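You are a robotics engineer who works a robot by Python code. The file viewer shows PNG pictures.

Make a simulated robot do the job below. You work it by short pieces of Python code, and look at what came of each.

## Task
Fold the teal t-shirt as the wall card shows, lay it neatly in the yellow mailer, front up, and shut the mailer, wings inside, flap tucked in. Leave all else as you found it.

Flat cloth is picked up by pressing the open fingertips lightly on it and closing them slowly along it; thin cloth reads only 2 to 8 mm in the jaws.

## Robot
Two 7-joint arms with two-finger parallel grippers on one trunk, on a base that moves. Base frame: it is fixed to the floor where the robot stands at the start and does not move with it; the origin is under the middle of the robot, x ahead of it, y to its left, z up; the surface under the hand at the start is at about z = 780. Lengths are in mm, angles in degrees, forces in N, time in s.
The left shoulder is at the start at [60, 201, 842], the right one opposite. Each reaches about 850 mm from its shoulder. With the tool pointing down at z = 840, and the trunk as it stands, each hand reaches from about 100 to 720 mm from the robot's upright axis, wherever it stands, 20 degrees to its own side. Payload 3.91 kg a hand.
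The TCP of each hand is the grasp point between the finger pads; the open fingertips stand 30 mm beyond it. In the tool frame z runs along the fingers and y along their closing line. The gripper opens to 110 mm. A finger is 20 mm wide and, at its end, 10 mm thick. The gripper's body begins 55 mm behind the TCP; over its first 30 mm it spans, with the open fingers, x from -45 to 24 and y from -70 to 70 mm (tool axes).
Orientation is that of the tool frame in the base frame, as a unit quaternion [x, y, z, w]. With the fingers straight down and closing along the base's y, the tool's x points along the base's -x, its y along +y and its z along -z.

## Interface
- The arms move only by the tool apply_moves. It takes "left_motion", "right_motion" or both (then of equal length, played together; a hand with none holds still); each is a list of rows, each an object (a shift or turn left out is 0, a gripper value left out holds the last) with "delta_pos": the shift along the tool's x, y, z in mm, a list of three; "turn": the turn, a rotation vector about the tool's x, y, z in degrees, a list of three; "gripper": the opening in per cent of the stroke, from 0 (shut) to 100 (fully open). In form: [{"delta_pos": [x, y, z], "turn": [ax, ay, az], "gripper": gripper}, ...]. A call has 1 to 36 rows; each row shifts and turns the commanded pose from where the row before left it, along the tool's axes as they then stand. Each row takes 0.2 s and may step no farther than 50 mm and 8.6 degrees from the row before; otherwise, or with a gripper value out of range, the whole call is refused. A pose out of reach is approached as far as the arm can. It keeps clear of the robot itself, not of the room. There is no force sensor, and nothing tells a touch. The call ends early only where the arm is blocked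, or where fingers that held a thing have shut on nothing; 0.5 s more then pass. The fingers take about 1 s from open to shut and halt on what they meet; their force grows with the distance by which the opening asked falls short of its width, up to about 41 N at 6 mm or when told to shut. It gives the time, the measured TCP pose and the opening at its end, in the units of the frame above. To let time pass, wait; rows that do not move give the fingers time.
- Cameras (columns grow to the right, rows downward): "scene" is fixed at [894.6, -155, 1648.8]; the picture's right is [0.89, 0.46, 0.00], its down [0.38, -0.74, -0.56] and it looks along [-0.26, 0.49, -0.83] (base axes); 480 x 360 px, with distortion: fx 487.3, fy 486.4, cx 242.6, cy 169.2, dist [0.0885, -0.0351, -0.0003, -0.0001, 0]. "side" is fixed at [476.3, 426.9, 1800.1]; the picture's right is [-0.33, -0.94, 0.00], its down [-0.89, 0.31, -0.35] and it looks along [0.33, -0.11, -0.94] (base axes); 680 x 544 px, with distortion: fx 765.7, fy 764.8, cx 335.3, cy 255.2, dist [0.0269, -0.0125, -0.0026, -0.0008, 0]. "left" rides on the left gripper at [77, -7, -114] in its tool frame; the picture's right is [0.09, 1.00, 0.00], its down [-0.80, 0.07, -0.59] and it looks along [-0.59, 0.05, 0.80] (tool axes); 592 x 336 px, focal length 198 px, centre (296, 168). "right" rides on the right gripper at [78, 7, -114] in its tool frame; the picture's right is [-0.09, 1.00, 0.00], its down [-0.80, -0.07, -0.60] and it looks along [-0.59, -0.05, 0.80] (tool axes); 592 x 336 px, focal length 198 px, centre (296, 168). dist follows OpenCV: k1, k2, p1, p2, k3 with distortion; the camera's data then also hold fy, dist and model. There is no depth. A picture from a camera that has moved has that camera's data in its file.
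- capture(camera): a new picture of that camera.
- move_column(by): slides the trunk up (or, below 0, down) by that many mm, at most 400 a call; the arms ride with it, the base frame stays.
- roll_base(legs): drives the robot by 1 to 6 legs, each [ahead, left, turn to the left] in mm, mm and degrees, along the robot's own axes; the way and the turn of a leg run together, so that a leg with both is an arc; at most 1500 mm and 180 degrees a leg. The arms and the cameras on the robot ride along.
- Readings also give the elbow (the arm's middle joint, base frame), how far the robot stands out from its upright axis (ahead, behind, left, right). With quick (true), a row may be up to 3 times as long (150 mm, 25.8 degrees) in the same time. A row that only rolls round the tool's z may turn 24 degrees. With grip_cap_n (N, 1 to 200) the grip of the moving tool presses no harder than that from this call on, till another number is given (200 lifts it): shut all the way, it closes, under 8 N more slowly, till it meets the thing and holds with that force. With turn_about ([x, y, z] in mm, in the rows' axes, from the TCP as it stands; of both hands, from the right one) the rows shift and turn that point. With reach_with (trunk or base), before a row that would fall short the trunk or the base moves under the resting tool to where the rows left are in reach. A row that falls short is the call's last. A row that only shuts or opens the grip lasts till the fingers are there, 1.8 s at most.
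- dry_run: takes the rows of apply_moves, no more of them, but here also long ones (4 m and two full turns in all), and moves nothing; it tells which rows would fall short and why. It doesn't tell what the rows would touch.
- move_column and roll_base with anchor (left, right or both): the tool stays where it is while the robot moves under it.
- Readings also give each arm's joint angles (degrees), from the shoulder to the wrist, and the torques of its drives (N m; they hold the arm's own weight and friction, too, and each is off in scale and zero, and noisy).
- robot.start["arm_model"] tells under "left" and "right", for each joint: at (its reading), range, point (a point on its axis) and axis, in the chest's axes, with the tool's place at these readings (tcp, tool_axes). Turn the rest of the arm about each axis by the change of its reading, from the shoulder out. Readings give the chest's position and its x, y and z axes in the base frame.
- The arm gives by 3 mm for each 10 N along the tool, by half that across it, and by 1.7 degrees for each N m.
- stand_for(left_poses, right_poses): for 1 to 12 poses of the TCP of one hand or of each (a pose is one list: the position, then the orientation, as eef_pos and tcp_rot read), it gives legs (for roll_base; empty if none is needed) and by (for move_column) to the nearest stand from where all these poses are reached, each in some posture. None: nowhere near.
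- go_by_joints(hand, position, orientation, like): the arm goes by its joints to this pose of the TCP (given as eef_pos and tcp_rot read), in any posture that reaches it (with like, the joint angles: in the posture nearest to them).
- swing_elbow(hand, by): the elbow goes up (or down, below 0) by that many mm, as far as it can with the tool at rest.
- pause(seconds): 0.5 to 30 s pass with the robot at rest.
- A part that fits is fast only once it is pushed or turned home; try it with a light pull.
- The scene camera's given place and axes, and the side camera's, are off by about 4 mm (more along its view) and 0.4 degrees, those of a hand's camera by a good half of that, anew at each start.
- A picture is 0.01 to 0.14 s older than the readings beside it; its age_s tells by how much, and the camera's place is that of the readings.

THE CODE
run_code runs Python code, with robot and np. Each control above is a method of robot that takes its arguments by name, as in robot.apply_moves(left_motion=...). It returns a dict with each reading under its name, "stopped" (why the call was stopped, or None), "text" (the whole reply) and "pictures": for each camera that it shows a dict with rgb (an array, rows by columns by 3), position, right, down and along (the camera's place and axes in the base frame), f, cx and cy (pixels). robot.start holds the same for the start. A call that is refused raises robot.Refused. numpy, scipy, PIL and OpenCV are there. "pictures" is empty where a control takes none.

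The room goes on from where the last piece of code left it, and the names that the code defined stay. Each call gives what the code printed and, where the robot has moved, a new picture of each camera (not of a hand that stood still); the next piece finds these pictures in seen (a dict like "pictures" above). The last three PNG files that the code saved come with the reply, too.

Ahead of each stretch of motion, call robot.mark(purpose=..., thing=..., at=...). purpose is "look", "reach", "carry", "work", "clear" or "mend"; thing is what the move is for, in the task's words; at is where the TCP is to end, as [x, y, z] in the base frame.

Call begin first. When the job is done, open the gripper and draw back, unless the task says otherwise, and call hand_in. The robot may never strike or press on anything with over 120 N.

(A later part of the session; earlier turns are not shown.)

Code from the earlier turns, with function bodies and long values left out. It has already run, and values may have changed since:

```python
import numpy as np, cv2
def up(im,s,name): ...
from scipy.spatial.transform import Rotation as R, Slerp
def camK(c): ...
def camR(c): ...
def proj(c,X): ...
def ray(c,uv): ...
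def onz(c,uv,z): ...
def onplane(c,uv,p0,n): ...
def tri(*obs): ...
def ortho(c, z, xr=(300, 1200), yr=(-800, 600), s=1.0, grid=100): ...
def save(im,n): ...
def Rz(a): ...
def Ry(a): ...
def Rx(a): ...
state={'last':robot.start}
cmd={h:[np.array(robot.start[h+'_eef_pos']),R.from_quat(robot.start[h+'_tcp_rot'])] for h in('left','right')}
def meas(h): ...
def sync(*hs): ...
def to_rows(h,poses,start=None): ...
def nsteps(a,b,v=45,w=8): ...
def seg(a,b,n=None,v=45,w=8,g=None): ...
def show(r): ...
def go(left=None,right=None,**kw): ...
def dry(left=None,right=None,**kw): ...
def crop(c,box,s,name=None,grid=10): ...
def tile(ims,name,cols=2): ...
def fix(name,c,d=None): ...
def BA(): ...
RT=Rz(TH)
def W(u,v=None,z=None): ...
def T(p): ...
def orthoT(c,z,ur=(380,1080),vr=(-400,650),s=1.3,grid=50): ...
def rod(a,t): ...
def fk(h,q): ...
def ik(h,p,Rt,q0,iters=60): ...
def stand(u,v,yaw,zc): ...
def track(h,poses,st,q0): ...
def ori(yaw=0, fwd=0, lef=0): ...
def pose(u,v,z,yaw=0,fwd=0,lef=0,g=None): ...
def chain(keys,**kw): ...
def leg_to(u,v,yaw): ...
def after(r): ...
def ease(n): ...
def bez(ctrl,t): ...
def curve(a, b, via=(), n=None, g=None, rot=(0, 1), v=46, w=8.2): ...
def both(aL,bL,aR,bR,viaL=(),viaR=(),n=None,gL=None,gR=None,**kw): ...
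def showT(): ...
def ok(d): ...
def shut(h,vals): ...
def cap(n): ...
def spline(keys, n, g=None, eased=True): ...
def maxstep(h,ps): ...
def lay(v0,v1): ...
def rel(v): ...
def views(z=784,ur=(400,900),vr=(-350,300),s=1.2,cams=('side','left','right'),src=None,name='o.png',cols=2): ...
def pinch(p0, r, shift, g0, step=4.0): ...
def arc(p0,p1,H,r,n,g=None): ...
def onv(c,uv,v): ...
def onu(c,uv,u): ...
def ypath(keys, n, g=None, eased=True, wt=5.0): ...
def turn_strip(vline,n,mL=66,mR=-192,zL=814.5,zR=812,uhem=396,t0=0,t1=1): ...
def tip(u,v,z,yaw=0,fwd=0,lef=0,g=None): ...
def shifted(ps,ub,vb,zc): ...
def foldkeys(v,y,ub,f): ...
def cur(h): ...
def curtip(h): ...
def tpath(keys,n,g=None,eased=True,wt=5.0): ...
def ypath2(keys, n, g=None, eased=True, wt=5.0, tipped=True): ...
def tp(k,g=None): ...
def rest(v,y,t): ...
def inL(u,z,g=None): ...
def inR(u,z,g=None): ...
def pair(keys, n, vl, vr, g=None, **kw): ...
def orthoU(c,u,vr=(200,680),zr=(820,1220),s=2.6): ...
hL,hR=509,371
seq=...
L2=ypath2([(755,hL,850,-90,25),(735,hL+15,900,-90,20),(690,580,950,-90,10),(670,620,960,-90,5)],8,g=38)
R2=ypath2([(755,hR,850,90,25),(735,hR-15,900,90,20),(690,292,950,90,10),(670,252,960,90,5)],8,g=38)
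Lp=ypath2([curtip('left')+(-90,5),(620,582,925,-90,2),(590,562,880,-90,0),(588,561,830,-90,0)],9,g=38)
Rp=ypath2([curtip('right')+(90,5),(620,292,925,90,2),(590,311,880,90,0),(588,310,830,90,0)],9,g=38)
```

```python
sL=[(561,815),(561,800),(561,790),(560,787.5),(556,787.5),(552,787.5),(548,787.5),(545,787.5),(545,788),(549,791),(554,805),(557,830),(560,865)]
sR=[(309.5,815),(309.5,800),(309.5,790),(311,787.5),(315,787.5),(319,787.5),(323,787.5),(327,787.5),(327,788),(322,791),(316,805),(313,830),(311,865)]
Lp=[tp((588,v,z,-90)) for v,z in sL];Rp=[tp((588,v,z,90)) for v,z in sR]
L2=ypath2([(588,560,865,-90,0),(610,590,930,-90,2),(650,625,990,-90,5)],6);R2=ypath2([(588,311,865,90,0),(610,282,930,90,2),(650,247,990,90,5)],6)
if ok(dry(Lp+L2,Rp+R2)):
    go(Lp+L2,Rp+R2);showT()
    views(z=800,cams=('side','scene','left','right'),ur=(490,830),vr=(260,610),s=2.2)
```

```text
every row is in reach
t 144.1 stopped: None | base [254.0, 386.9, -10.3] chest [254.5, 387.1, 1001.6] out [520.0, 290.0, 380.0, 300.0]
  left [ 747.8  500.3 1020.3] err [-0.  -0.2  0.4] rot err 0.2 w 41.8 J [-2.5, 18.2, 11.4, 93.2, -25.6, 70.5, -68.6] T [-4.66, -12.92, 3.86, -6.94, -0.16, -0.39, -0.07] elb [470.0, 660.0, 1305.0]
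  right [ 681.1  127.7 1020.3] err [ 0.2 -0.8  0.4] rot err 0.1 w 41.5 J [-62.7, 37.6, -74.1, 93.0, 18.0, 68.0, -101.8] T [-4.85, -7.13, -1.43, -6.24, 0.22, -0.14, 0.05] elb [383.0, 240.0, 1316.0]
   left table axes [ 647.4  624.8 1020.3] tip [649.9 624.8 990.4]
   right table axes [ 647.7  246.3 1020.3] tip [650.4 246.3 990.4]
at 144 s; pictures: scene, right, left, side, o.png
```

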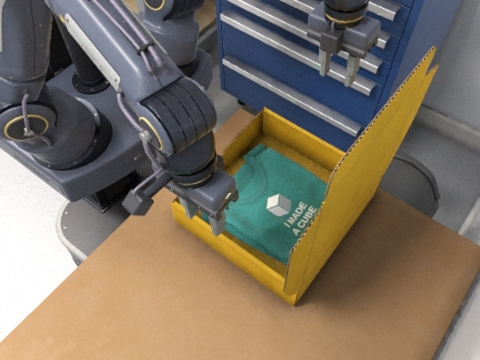

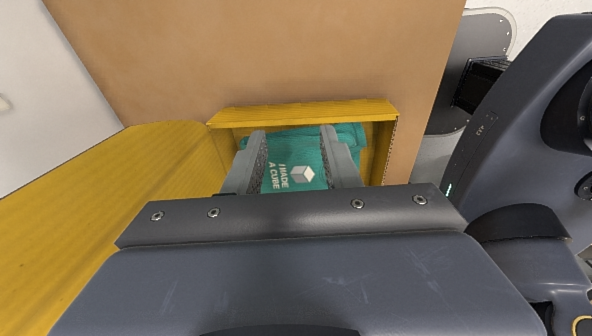

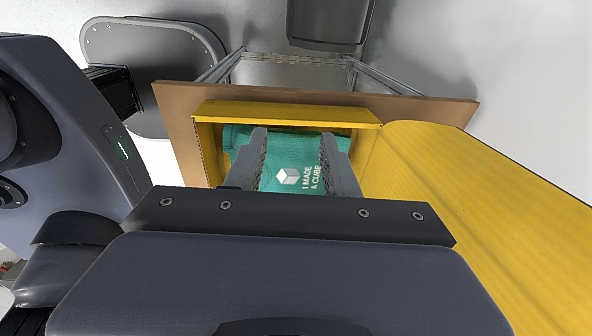

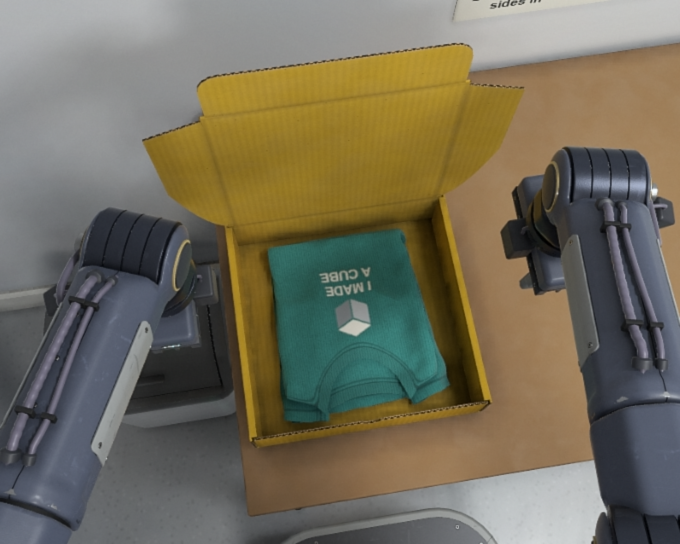

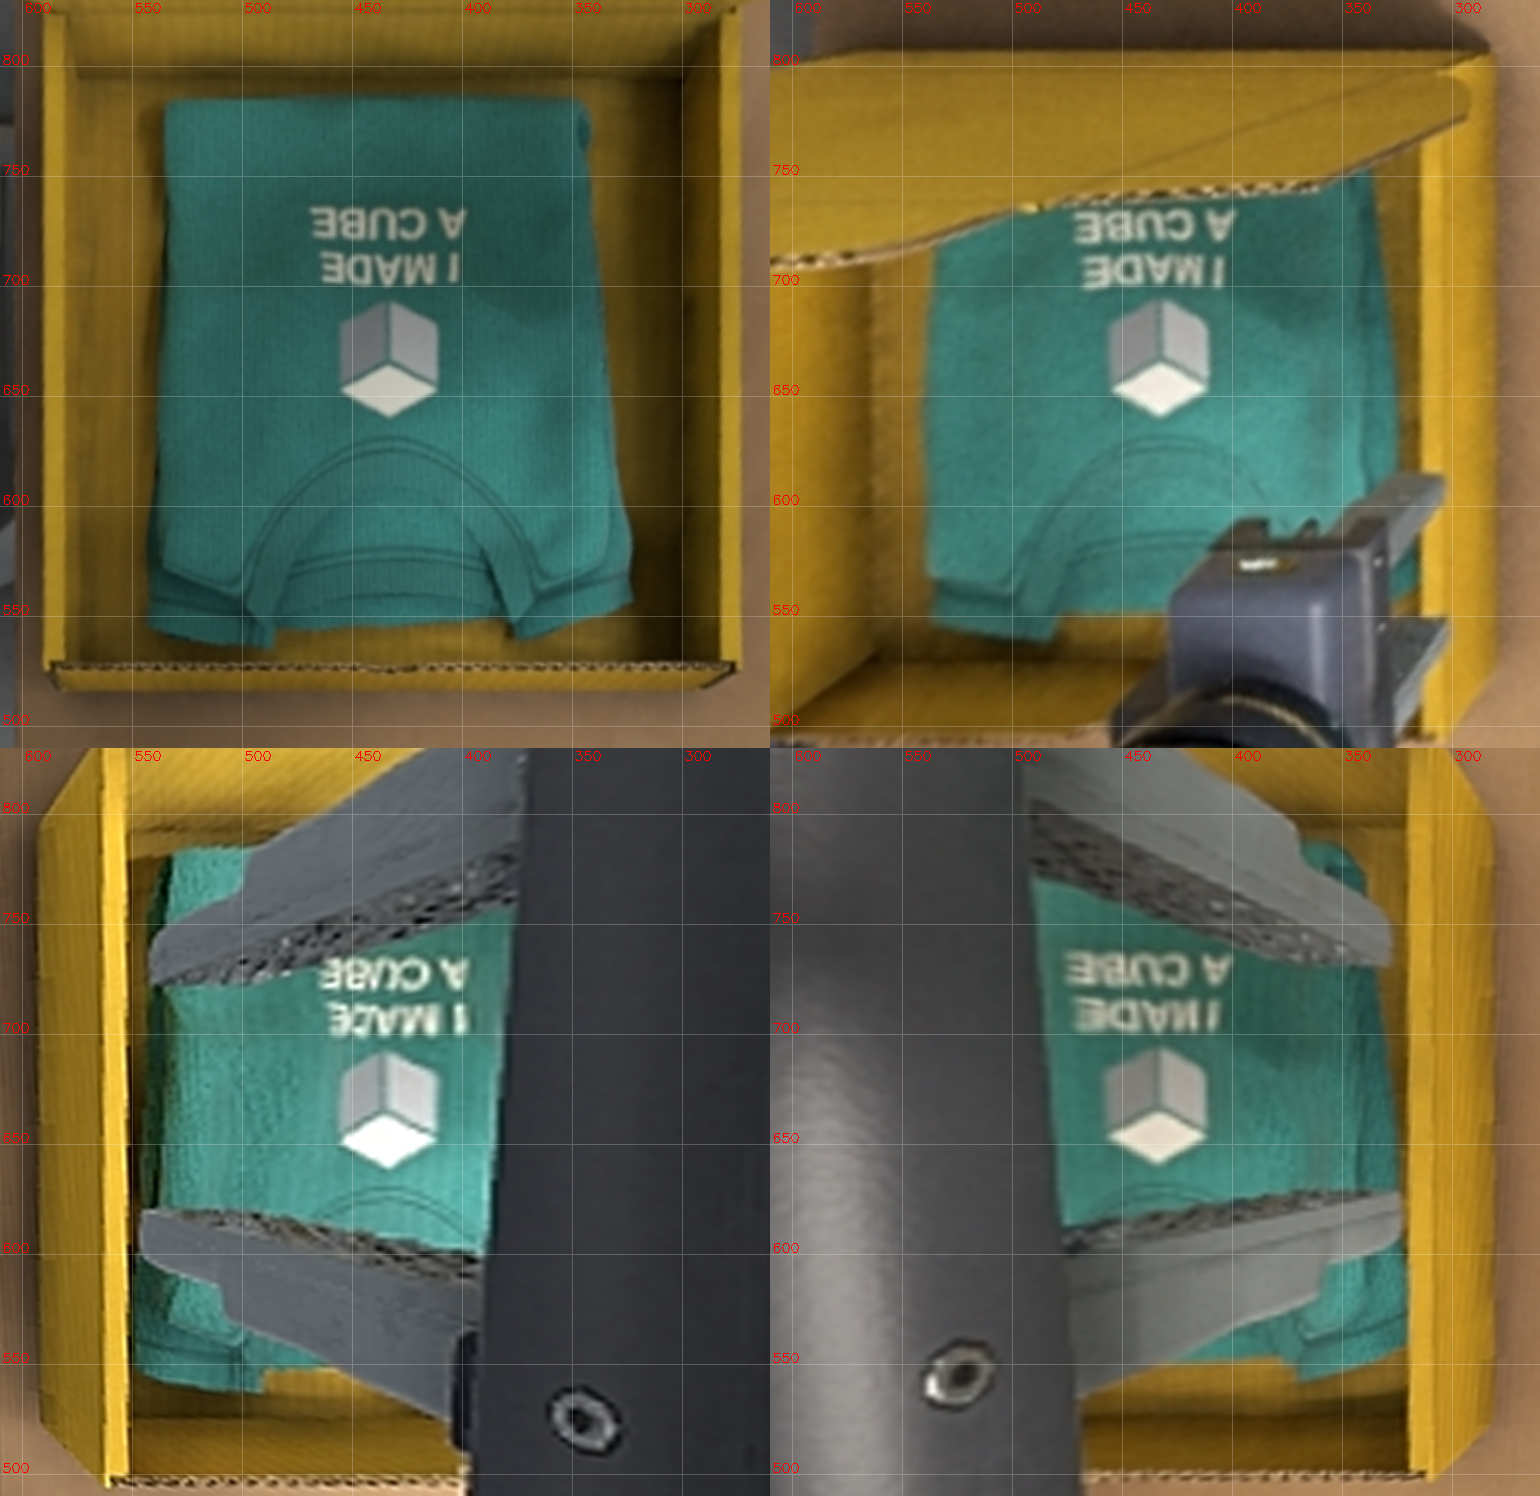

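```python
S10=dict(seen)
BOX=dict(u=803.,v=436.,z=853.)
def lidax(phi):
    f=np.radians(phi);return np.array([-np.cos(f),0,np.sin(f)]),np.array([-np.sin(f),0,-np.cos(f)])
VV=np.array([0,1.,0])
def Hh(): return np.array([BOX['u'],BOX['v'],BOX['z']])
def frame(tipp,z,x,g=None):
    z=z/np.linalg.norm(z);x=x-z*np.dot(x,z);x/=np.linalg.norm(x)
    r=RT*R.from_matrix(np.array([x,np.cross(z,x),z]).T);return (W(tipp)-r.apply([0,0,30]),r,g)
def wing(sg,phi,th,beta=28,d=42,s=232,back=0,g=None):
    e,n=lidax(phi);t=np.radians(th);b=np.radians(beta)
    w=sg*np.cos(t)*VV+np.sin(t)*n;z=-np.cos(b)*e-np.sin(b)*w;x=np.cos(b)*w-np.sin(b)*e
    return frame(Hh()+s*e+sg*137.5*VV+d*w-back*z,z,x,g)
def lower(ps,dz): return [(p[0]-[0,0,dz],p[1],None) for p in ps]
for dz in (120,140):
  for beta in (28,20):
    Lp=[wing(1,90,0,beta,back=65)]+[wing(1,90,t,beta) for t in(0,30,60,80,90,100,105,110,115,120,125)]
    Rp=[wing(-1,90,0,beta,back=65)]+[wing(-1,90,t,beta) for t in(0,30,60,80,90,100,105,110,115,120,125)]
    print(dz,beta);dry(lower(Lp,dz),lower(Rp,dz))
```

```text
120 28
every row is in reach
120 20
every row is in reach
140 28
every row is in reach
140 20
every row is in reach
at 144 s; pictures: scene, side
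```

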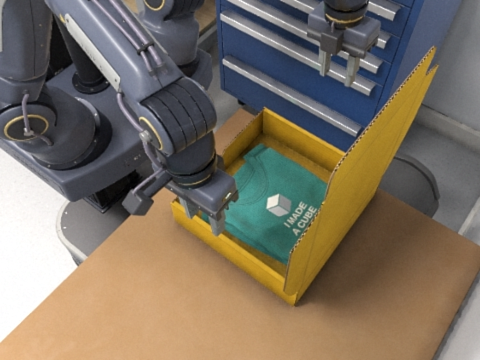

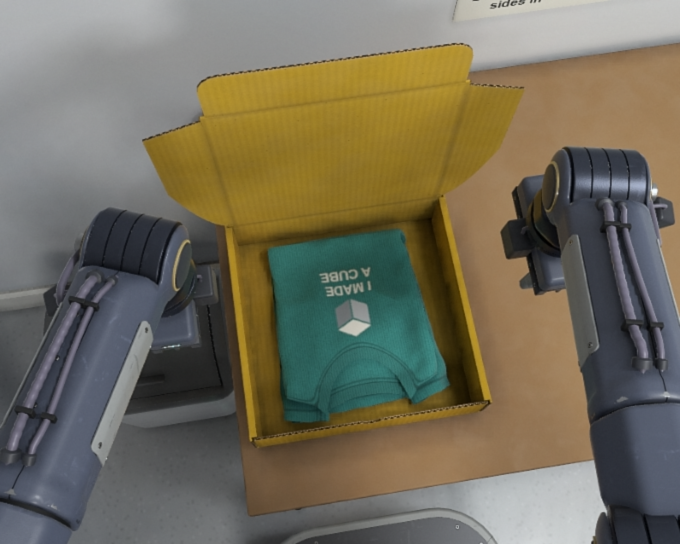

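```python
robot.mark(purpose='reach',thing='yellow mailer: wings',at=list(wing(1,90,0)[0]))
after(robot.move_column(by=120))
gl=wing(1,90,0,back=58);gr=wing(-1,90,0,back=58);print(T(gl[0]),T(gr[0]))
Lp,Rp=both(cmd['left'],gl,cmd['right'],gr,[(720,650,1200)],[(720,222,1200)],n=10,gL=38,gR=38)
print(maxstep('left',Lp),maxstep('right',Rp))
if ok(dry(Lp,Rp)):
    go(Lp,Rp);showT()
    tile([crop(cap('right'),(200,60,400,200),5),crop(cap('left'),(200,60,400,200),5)],'a.png',1)
```

```text
t 146.2 stopped: None | base [254.0, 386.9, -10.3] chest [254.8, 387.1, 1121.7] out [520.0, 290.0, 380.0, 300.0]
  left [ 748.   500.  1139.2] err [0. 0. 0.] rot err 0.0 w 41.8 J [-2.5, 18.2, 11.4, 93.3, -25.7, 70.3, -68.5] T [-4.84, -14.11, 4.36, -7.48, 0.03, -0.12, -0.16] elb [471.0, 660.0, 1425.0]
  right [ 681.5  128.2 1139.5] err [0. 0. 0.] rot err 0.0 w 41.5 J [-62.7, 37.8, -74.1, 93.1, 18.1, 67.9, -101.8] T [-4.67, -7.06, -1.77, -6.74, 0.17, 0.08, -0.01] elb [384.0, 241.0, 1436.1]
  base in table axes [181.5 425.8] -0.10000000000000142 L [ 647.6  624.6 1139.2] R [ 648.   246.9 1139.5]
[ 803.   656.8 1162.7] [ 803.   215.2 1162.7]
(np.float64(21.5), np.float64(3.6)) (np.float64(21.4), np.float64(3.6))
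every row is in reach
t 148.7 stopped: None | base [254.0, 386.9, -10.3] chest [255.6, 386.8, 1121.7] out [680.0, 290.0, 390.0, 360.0]
  left [ 905.8  505.  1164.7] err [-0.8  0.8  2. ] rot err 0.4 w 41.8 J [9.9, 47.6, 16.1, 38.4, -3.9, 94.4, -89.0] T [-7.48, -22.55, 3.59, -7.16, 0.54, -0.21, -0.09] elb [611.0, 647.0, 1322.0]
  right [ 827.8   69.1 1163.9] err [-0.6 -0.5  1.2] rot err 0.2 w 41.5 J [-13.3, 52.9, -49.5, 39.3, 45.5, 100.1, -104.5] T [-6.65, -15.57, -0.36, -6.33, 0.71, 0.14, 0.05] elb [532.1, 120.0, 1335.0]
   left table axes [ 802.1  657.4 1164.7] tip [ 802.2  643.3 1138.2]
   right table axes [ 802.5  214.6 1163.9] tip [ 802.4  228.6 1137.4]
at 149 s; pictures: scene, right, left, side, a.png
```

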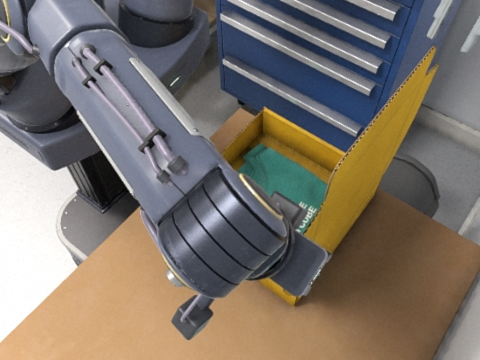

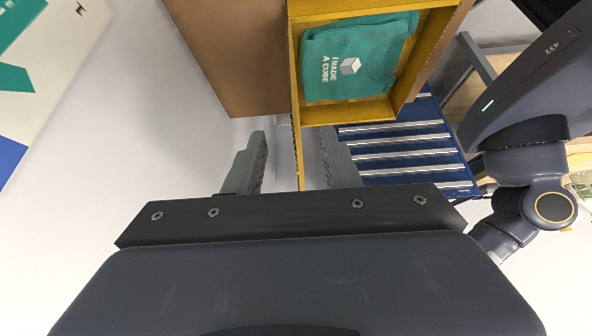

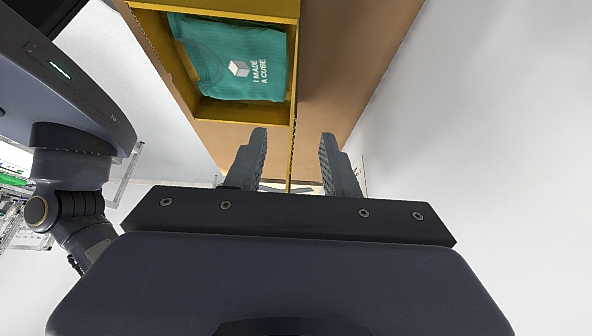

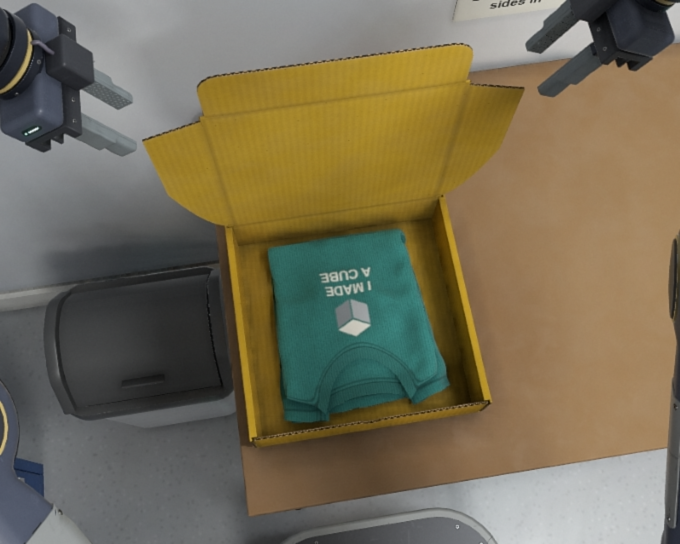

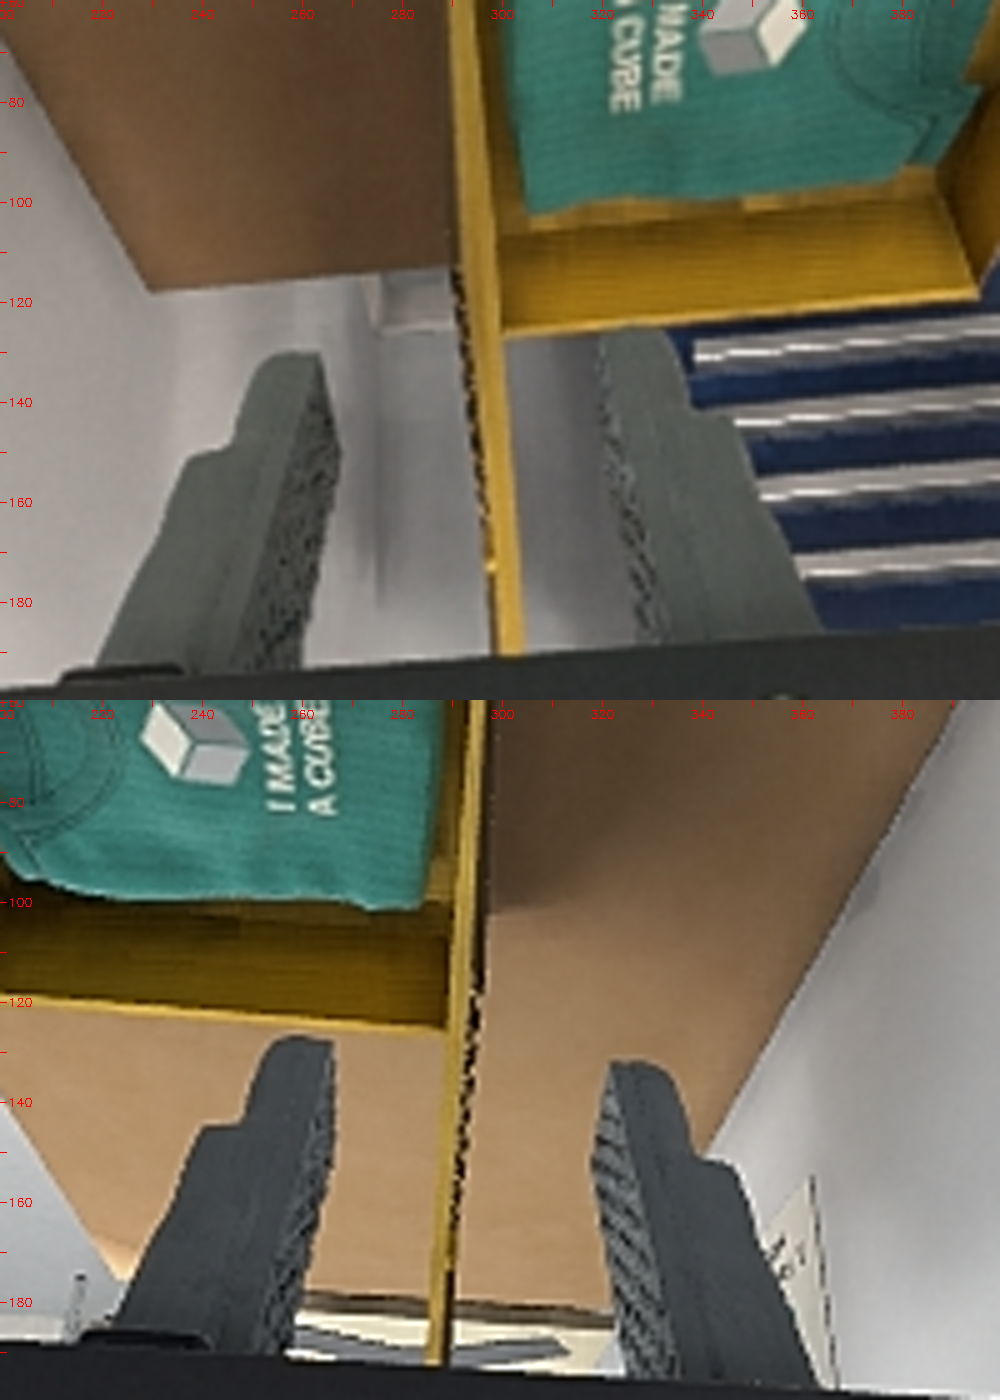

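```python
sd=fix('side',seen['side']);cr=fix('right',seen['right']);cl=fix('left',seen['left'])
for n,o in [('R wing tip',[(sd,(524,87)),(cr,(291,113))]),('R lid corner',[(sd,(469,80)),(cr,(297.7,172.5))]),('L wing tip',[(sd,(142,140)),(cl,(295.5,113))]),('L lid corner',[(sd,(200,116.5)),(cl,(289,175))])]:
    X,e=tri(*o);print(n,T(X),e)
def fingers(h,w=None):
    p,r=meas(h);w=state['last'][h+'_gripper_width'] if w is None else w
    return [[p+r.apply([x,s*(w/2+y),z]) for x,y,z in[(-10,0,30),(10,0,30),(10,10,30),(-10,10,30),(-10,0,30),(-10,0,-30),(10,0,-30),(10,0,30)]] for s in(1,-1)]
def overlay(c,box,s,lines):
    im=crop(c,box,s)
    for L in lines:
        uv=(proj(c,np.array(L))-box[:2]+.5)*s
        if np.isfinite(uv).all(): cv2.polylines(im,[uv.astype(np.int32)],False,(255,0,255),1)
    return im
tile([overlay(sd,(60,50,220,180),5,fingers('left')),overlay(sd,(460,0,620,130),5,fingers('right'))],'a.png')
```

```text
R wing tip [ 802.8  235.4 1105.2] [array([0.2, 0.4]), array([-0.4,  0.3])]
R lid corner [ 802.5  299.9 1135. ] [array([0., 0.]), array([-0.,  0.])]
L wing tip [ 802.4  637.5 1103. ] [array([-0.2,  0.9]), array([0.8, 0.6])]
L lid corner [ 800.7  572.4 1137.3] [array([-0. ,  0.1]), array([0.1, 0. ])]
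at 149 s; pictures: a.png
```

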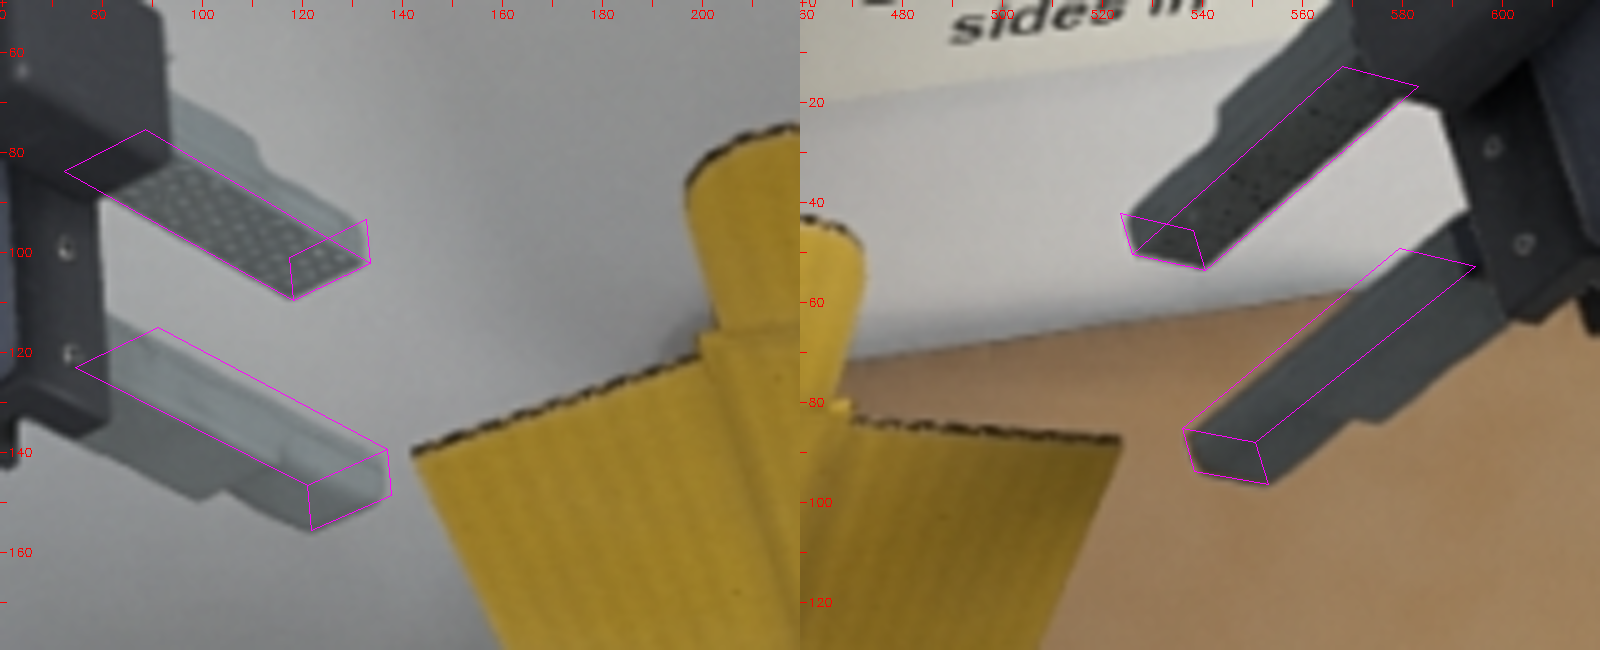

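```python
BOX.update(u=802.8,v=436.3)
Lp=curve(cmd['left'],wing(1,90,0),n=5,g=26);Rp=curve(cmd['right'],wing(-1,90,0),n=5,g=26)
Lp+=[wing(1,90,0,g=0)];Rp+=[wing(-1,90,0,g=0)]
go(Lp,Rp,grip_cap_n=14);showT()
```

```text
t 153.1 stopped: None | base [254.0, 386.9, -10.3] chest [256.0, 386.8, 1121.6] out [680.0, 290.0, 390.0, 340.0]
  left [ 901.9  478.6 1113.2] err [0.2 0.8 1.7] rot err 0.1 w 2.2 J [10.1, 48.1, 16.1, 48.2, -4.0, 84.4, -88.8] T [-7.94, -20.88, 5.64, -6.3, 1.17, 0.0, -0.07] elb [612.0, 647.0, 1319.0]
  right [ 832.7   95.7 1111.9] err [-0.4 -1.   0.4] rot err 0.2 w 2.5 J [-17.7, 54.7, -50.6, 49.6, 46.6, 91.2, -108.3] T [-8.57, -16.08, -0.21, -6.45, 0.94, 0.23, -0.06] elb [536.0, 143.0, 1334.0]
   left table axes [ 802.9  630.7 1113.2] tip [ 803.   616.7 1086.7]
   right table axes [ 802.6  241.6 1111.9] tip [ 802.6  255.7 1085.4]
at 153 s; pictures: scene, right, left, side
```

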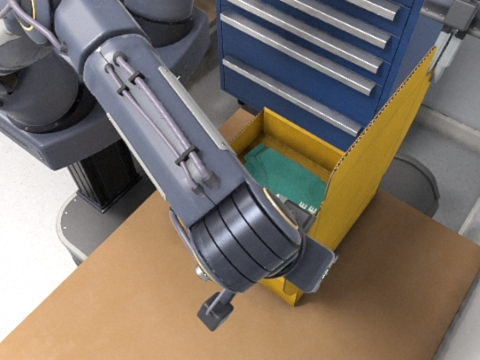

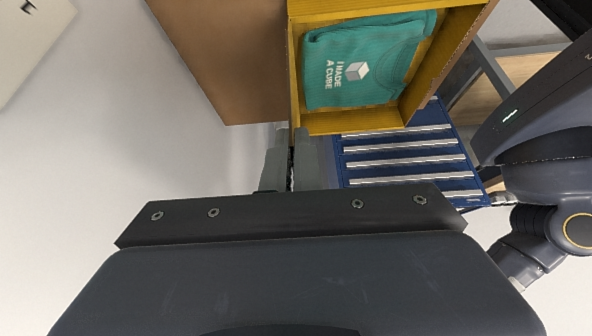

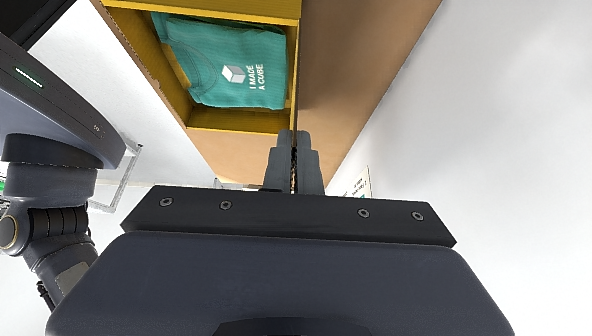

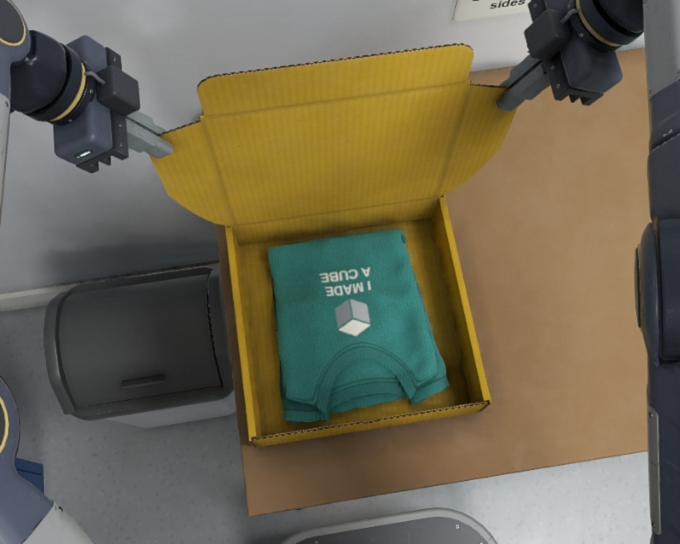

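```python
robot.mark(purpose='work',thing='yellow mailer: fold the wings in',at=list(wing(1,90,118)[0]))
ths=90*ease(18)
Lp=[wing(1,90,t) for t in ths];Rp=[wing(-1,90,t) for t in ths];print(maxstep('left',Lp))
if ok(dry(Lp,Rp)):
    go(Lp,Rp);showT()
```

```text
(np.float64(6.2), np.float64(6.4))
every row is in reach
t 157.7 stopped: None | base [254.0, 386.9, -10.3] chest [254.5, 387.2, 1121.6] out [590.0, 290.0, 300.0, 300.0]
  left [ 836.5  433.2 1113.5] err [-0.   0.7  2. ] rot err 0.6 w 2.5 J [-30.2, 27.9, -21.0, 93.7, -23.2, 37.5, 23.7] T [-3.43, -12.5, 1.37, -7.06, 0.03, -0.1, 0.04] elb [487.0, 577.0, 1430.0]
  right [ 787.1  161.7 1112. ] err [-0.7 -0.1  0.5] rot err 0.4 w 2.5 J [-63.9, 58.5, -83.0, 92.9, 53.1, 48.9, -28.1] T [-2.72, -10.37, -3.83, -5.62, 0.29, -0.66, 0.17] elb [433.0, 335.0, 1376.0]
   left table axes [ 746.6  574.5 1113.5] tip [ 760.8  574.3 1087.1]
   right table axes [ 746.   298.5 1112. ] tip [ 760.2  298.6 1085.5]
at 158 s; pictures: scene, right, left, side
```

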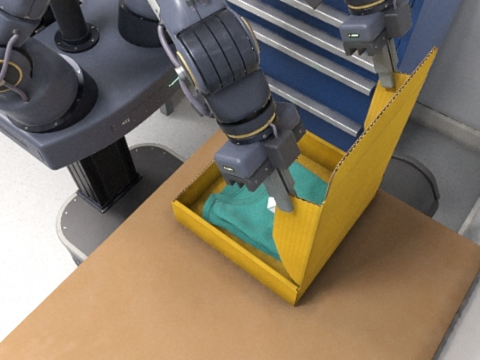

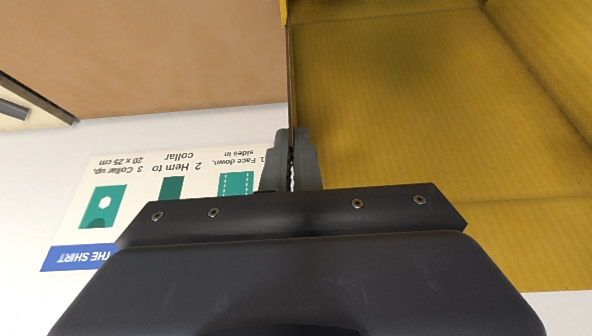

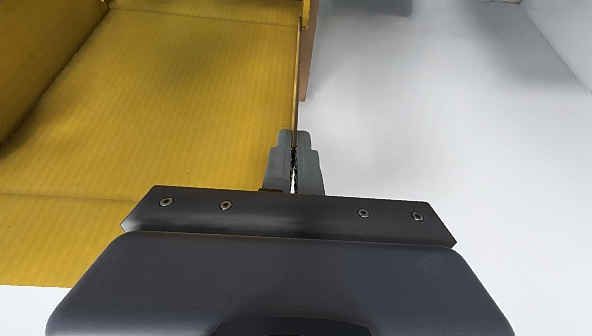

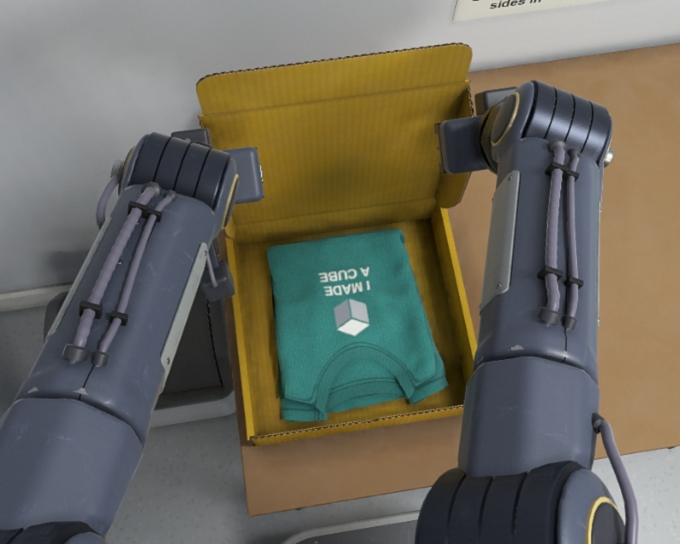

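```python
ths=90+28*ease(7)
Lp=[wing(1,90,t) for t in ths];Rp=[wing(-1,90,t) for t in ths]
if ok(dry(Lp,Rp)):
    go(Lp,Rp)
    c118={k:cap(k) for k in('side','scene')}
    ths=118-20*ease(5)
    Lp=[wing(1,90,t,g=g) for t,g in zip(ths,(15,30,40,40,40))];Rp=[wing(-1,90,t,g=g) for t,g in zip(ths,(15,30,40,40,40))]
    go(Lp,Rp);showT();save(c118['scene']['rgb'],'a.png')
```

```text
every row is in reach
t 159.6 stopped: None | base [254.0, 386.9, -10.3] chest [254.7, 387.2, 1122.2] out [600.0, 290.0, 300.0, 300.0]
  left [ 837.9  405.4 1113.7] err [-0.4 -0.   2.2] rot err 0.9 w 2.8 J [-44.2, 38.1, -33.1, 86.3, -25.1, 47.5, 57.5] T [-2.01, -13.87, -2.11, -6.7, -0.51, 0.55, 0.23] elb [487.0, 503.0, 1422.0]
  right [ 798.3  186.7 1112.1] err [-0.7  0.1  0.6] rot err 0.7 w 2.8 J [-66.2, 73.9, -91.9, 84.7, 50.9, 59.0, 9.4] T [-2.13, -13.01, -6.31, -2.9, -0.35, -0.74, 0.22] elb [449.0, 398.0, 1312.0]
t 161.0 stopped: None | base [254.0, 386.9, -10.3] chest [255.0, 387.1, 1120.6] out [590.0, 290.0, 300.0, 300.0]
  left [ 836.4  425.2 1113.6] err [0.7 0.5 2.1] rot err 0.3 w 44.5 J [-36.1, 30.5, -25.9, 92.2, -25.5, 40.0, 35.9] T [-4.81, -14.15, 1.62, -7.33, -0.06, -0.9, -0.13] elb [485.0, 555.0, 1429.0]
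  right [ 790.2  168.4 1111.3] err [ 0.5 -1.  -0.2] rot err 0.4 w 44.5 J [-65.5, 63.6, -86.3, 91.1, 52.8, 51.3, -16.6] T [-5.81, -10.41, -4.35, -5.94, 0.42, -0.32, 0.05] elb [437.0, 360.0, 1356.0]
   left table axes [ 747.9  566.6 1113.6] tip [ 761.9  568.7 1087.2]
   right table axes [ 747.9  305.7 1111.3] tip [ 761.8  303.6 1084.8]
at 161 s; pictures: scene, right, left, side, a.png
```

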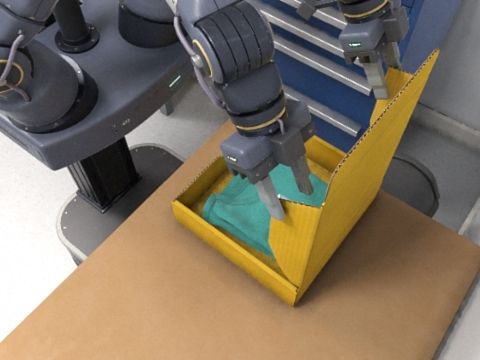

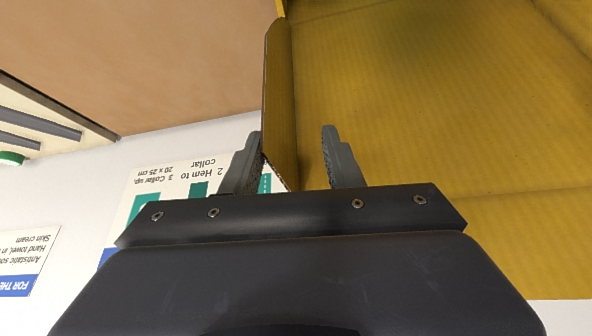

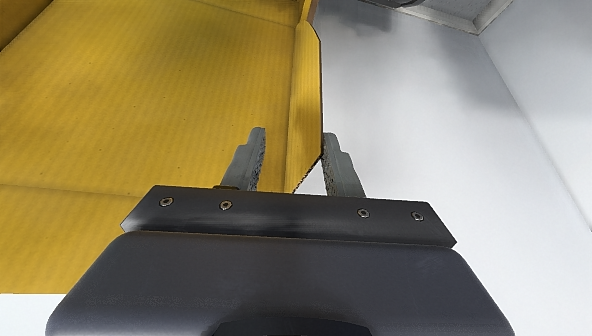

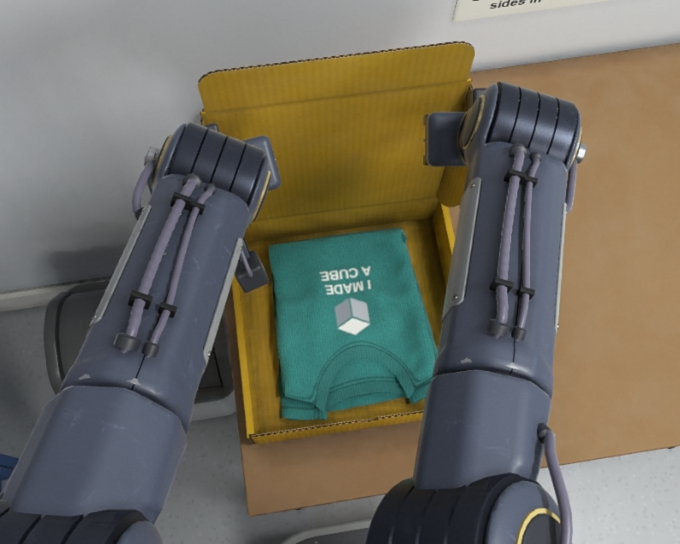

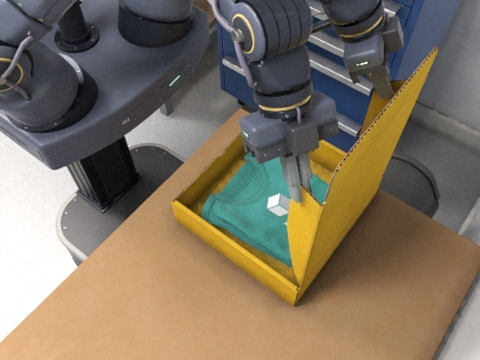

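```python
robot.mark(purpose='look',thing='yellow mailer: spring of the wings',at=list(cmd['left'][0]))
go([wing(1,90,98,g=74)],[wing(-1,90,98,g=74)])
def boxlines(u,v,yaw,phi=90,thL=0,thR=0,al=0,z=853):
    # wire model about the hinge's middle (u,v)
    e,n=lidax(phi);L=[];U=np.array([1.,0,0]);Z=np.array([0,0,1.])
    for hw,f,b in((149.5,-283.5,1.),(140.7,-281,-1.5)): L.append([f*U+hw*VV,b*U+hw*VV,b*U-hw*VV,f*U-hw*VV,f*U+hw*VV])
    for s in(1,-1): L.append([-283.5*U+s*149.5*VV,-283.5*U+s*149.5*VV-73*Z,U+s*149.5*VV-73*Z,U+s*149.5*VV])
    L.append([137.5*VV,137.5*VV+280*e,-137.5*VV+280*e,-137.5*VV])
    for s,th in((1,thL),(-1,thR)):
        w=s*np.cos(np.radians(th))*VV+np.sin(np.radians(th))*n
        L.append([s*137.5*VV+a*e+d*w for a,d in[(2,0),(5,12),(20,27),(50,42),(120,64),(250,64),(275,0)]])
    w=np.cos(np.radians(al))*e+np.sin(np.radians(al))*n
    L.append([280*e+a*w+d*VV for a,d in[(0,133),(50,133),(62,127),(67,115),(67,-115),(62,-127),(50,-133),(0,-133)]])
    return [[W(np.array([u,v,z])+Rz(yaw).apply(p)) for p in l] for l in L]
def pic(n): return fix(n,cap(n))
def check(*a,name='a.png',cams=('side','scene','left','right'),**k):
    B=boxlines(*a,**k);boxes={'side':((180,30,520,470),2),'scene':((150,30,450,320),2.6),'left':((120,0,470,200),2),'right':((120,0,470,200),2)}
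    ims=[]
    for n in cams:
        b,s=boxes[n];ims.append(overlay(pic(n),b,s,[[p,q] for l in B for p,q in zip(l[:-1],l[1:])]))
    tile(ims,name)
check(802.8,436.3,0,90,65,65)
```

```text
t 162.0 stopped: None | base [254.0, 386.9, -10.3] chest [255.0, 387.1, 1120.6] out [600.0, 290.0, 300.0, 300.0]
  left [ 836.7  425.2 1113.6] err [1.  0.5 2.1] rot err 0.2 w 81.5 J [-36.0, 30.5, -25.8, 92.1, -25.4, 40.1, 35.8] T [-4.85, -13.82, 1.31, -8.07, -0.19, -0.73, -0.1] elb [485.0, 555.0, 1429.0]
  right [ 789.2  168.8 1111.7] err [-0.5 -0.6  0.2] rot err 0.4 w 81.5 J [-65.6, 63.6, -86.4, 91.3, 52.7, 51.3, -16.5] T [-4.64, -11.0, -4.19, -5.24, 0.38, -0.37, 0.01] elb [436.0, 360.0, 1357.0]
at 162 s; pictures: scene, right, left, side, a.png
```

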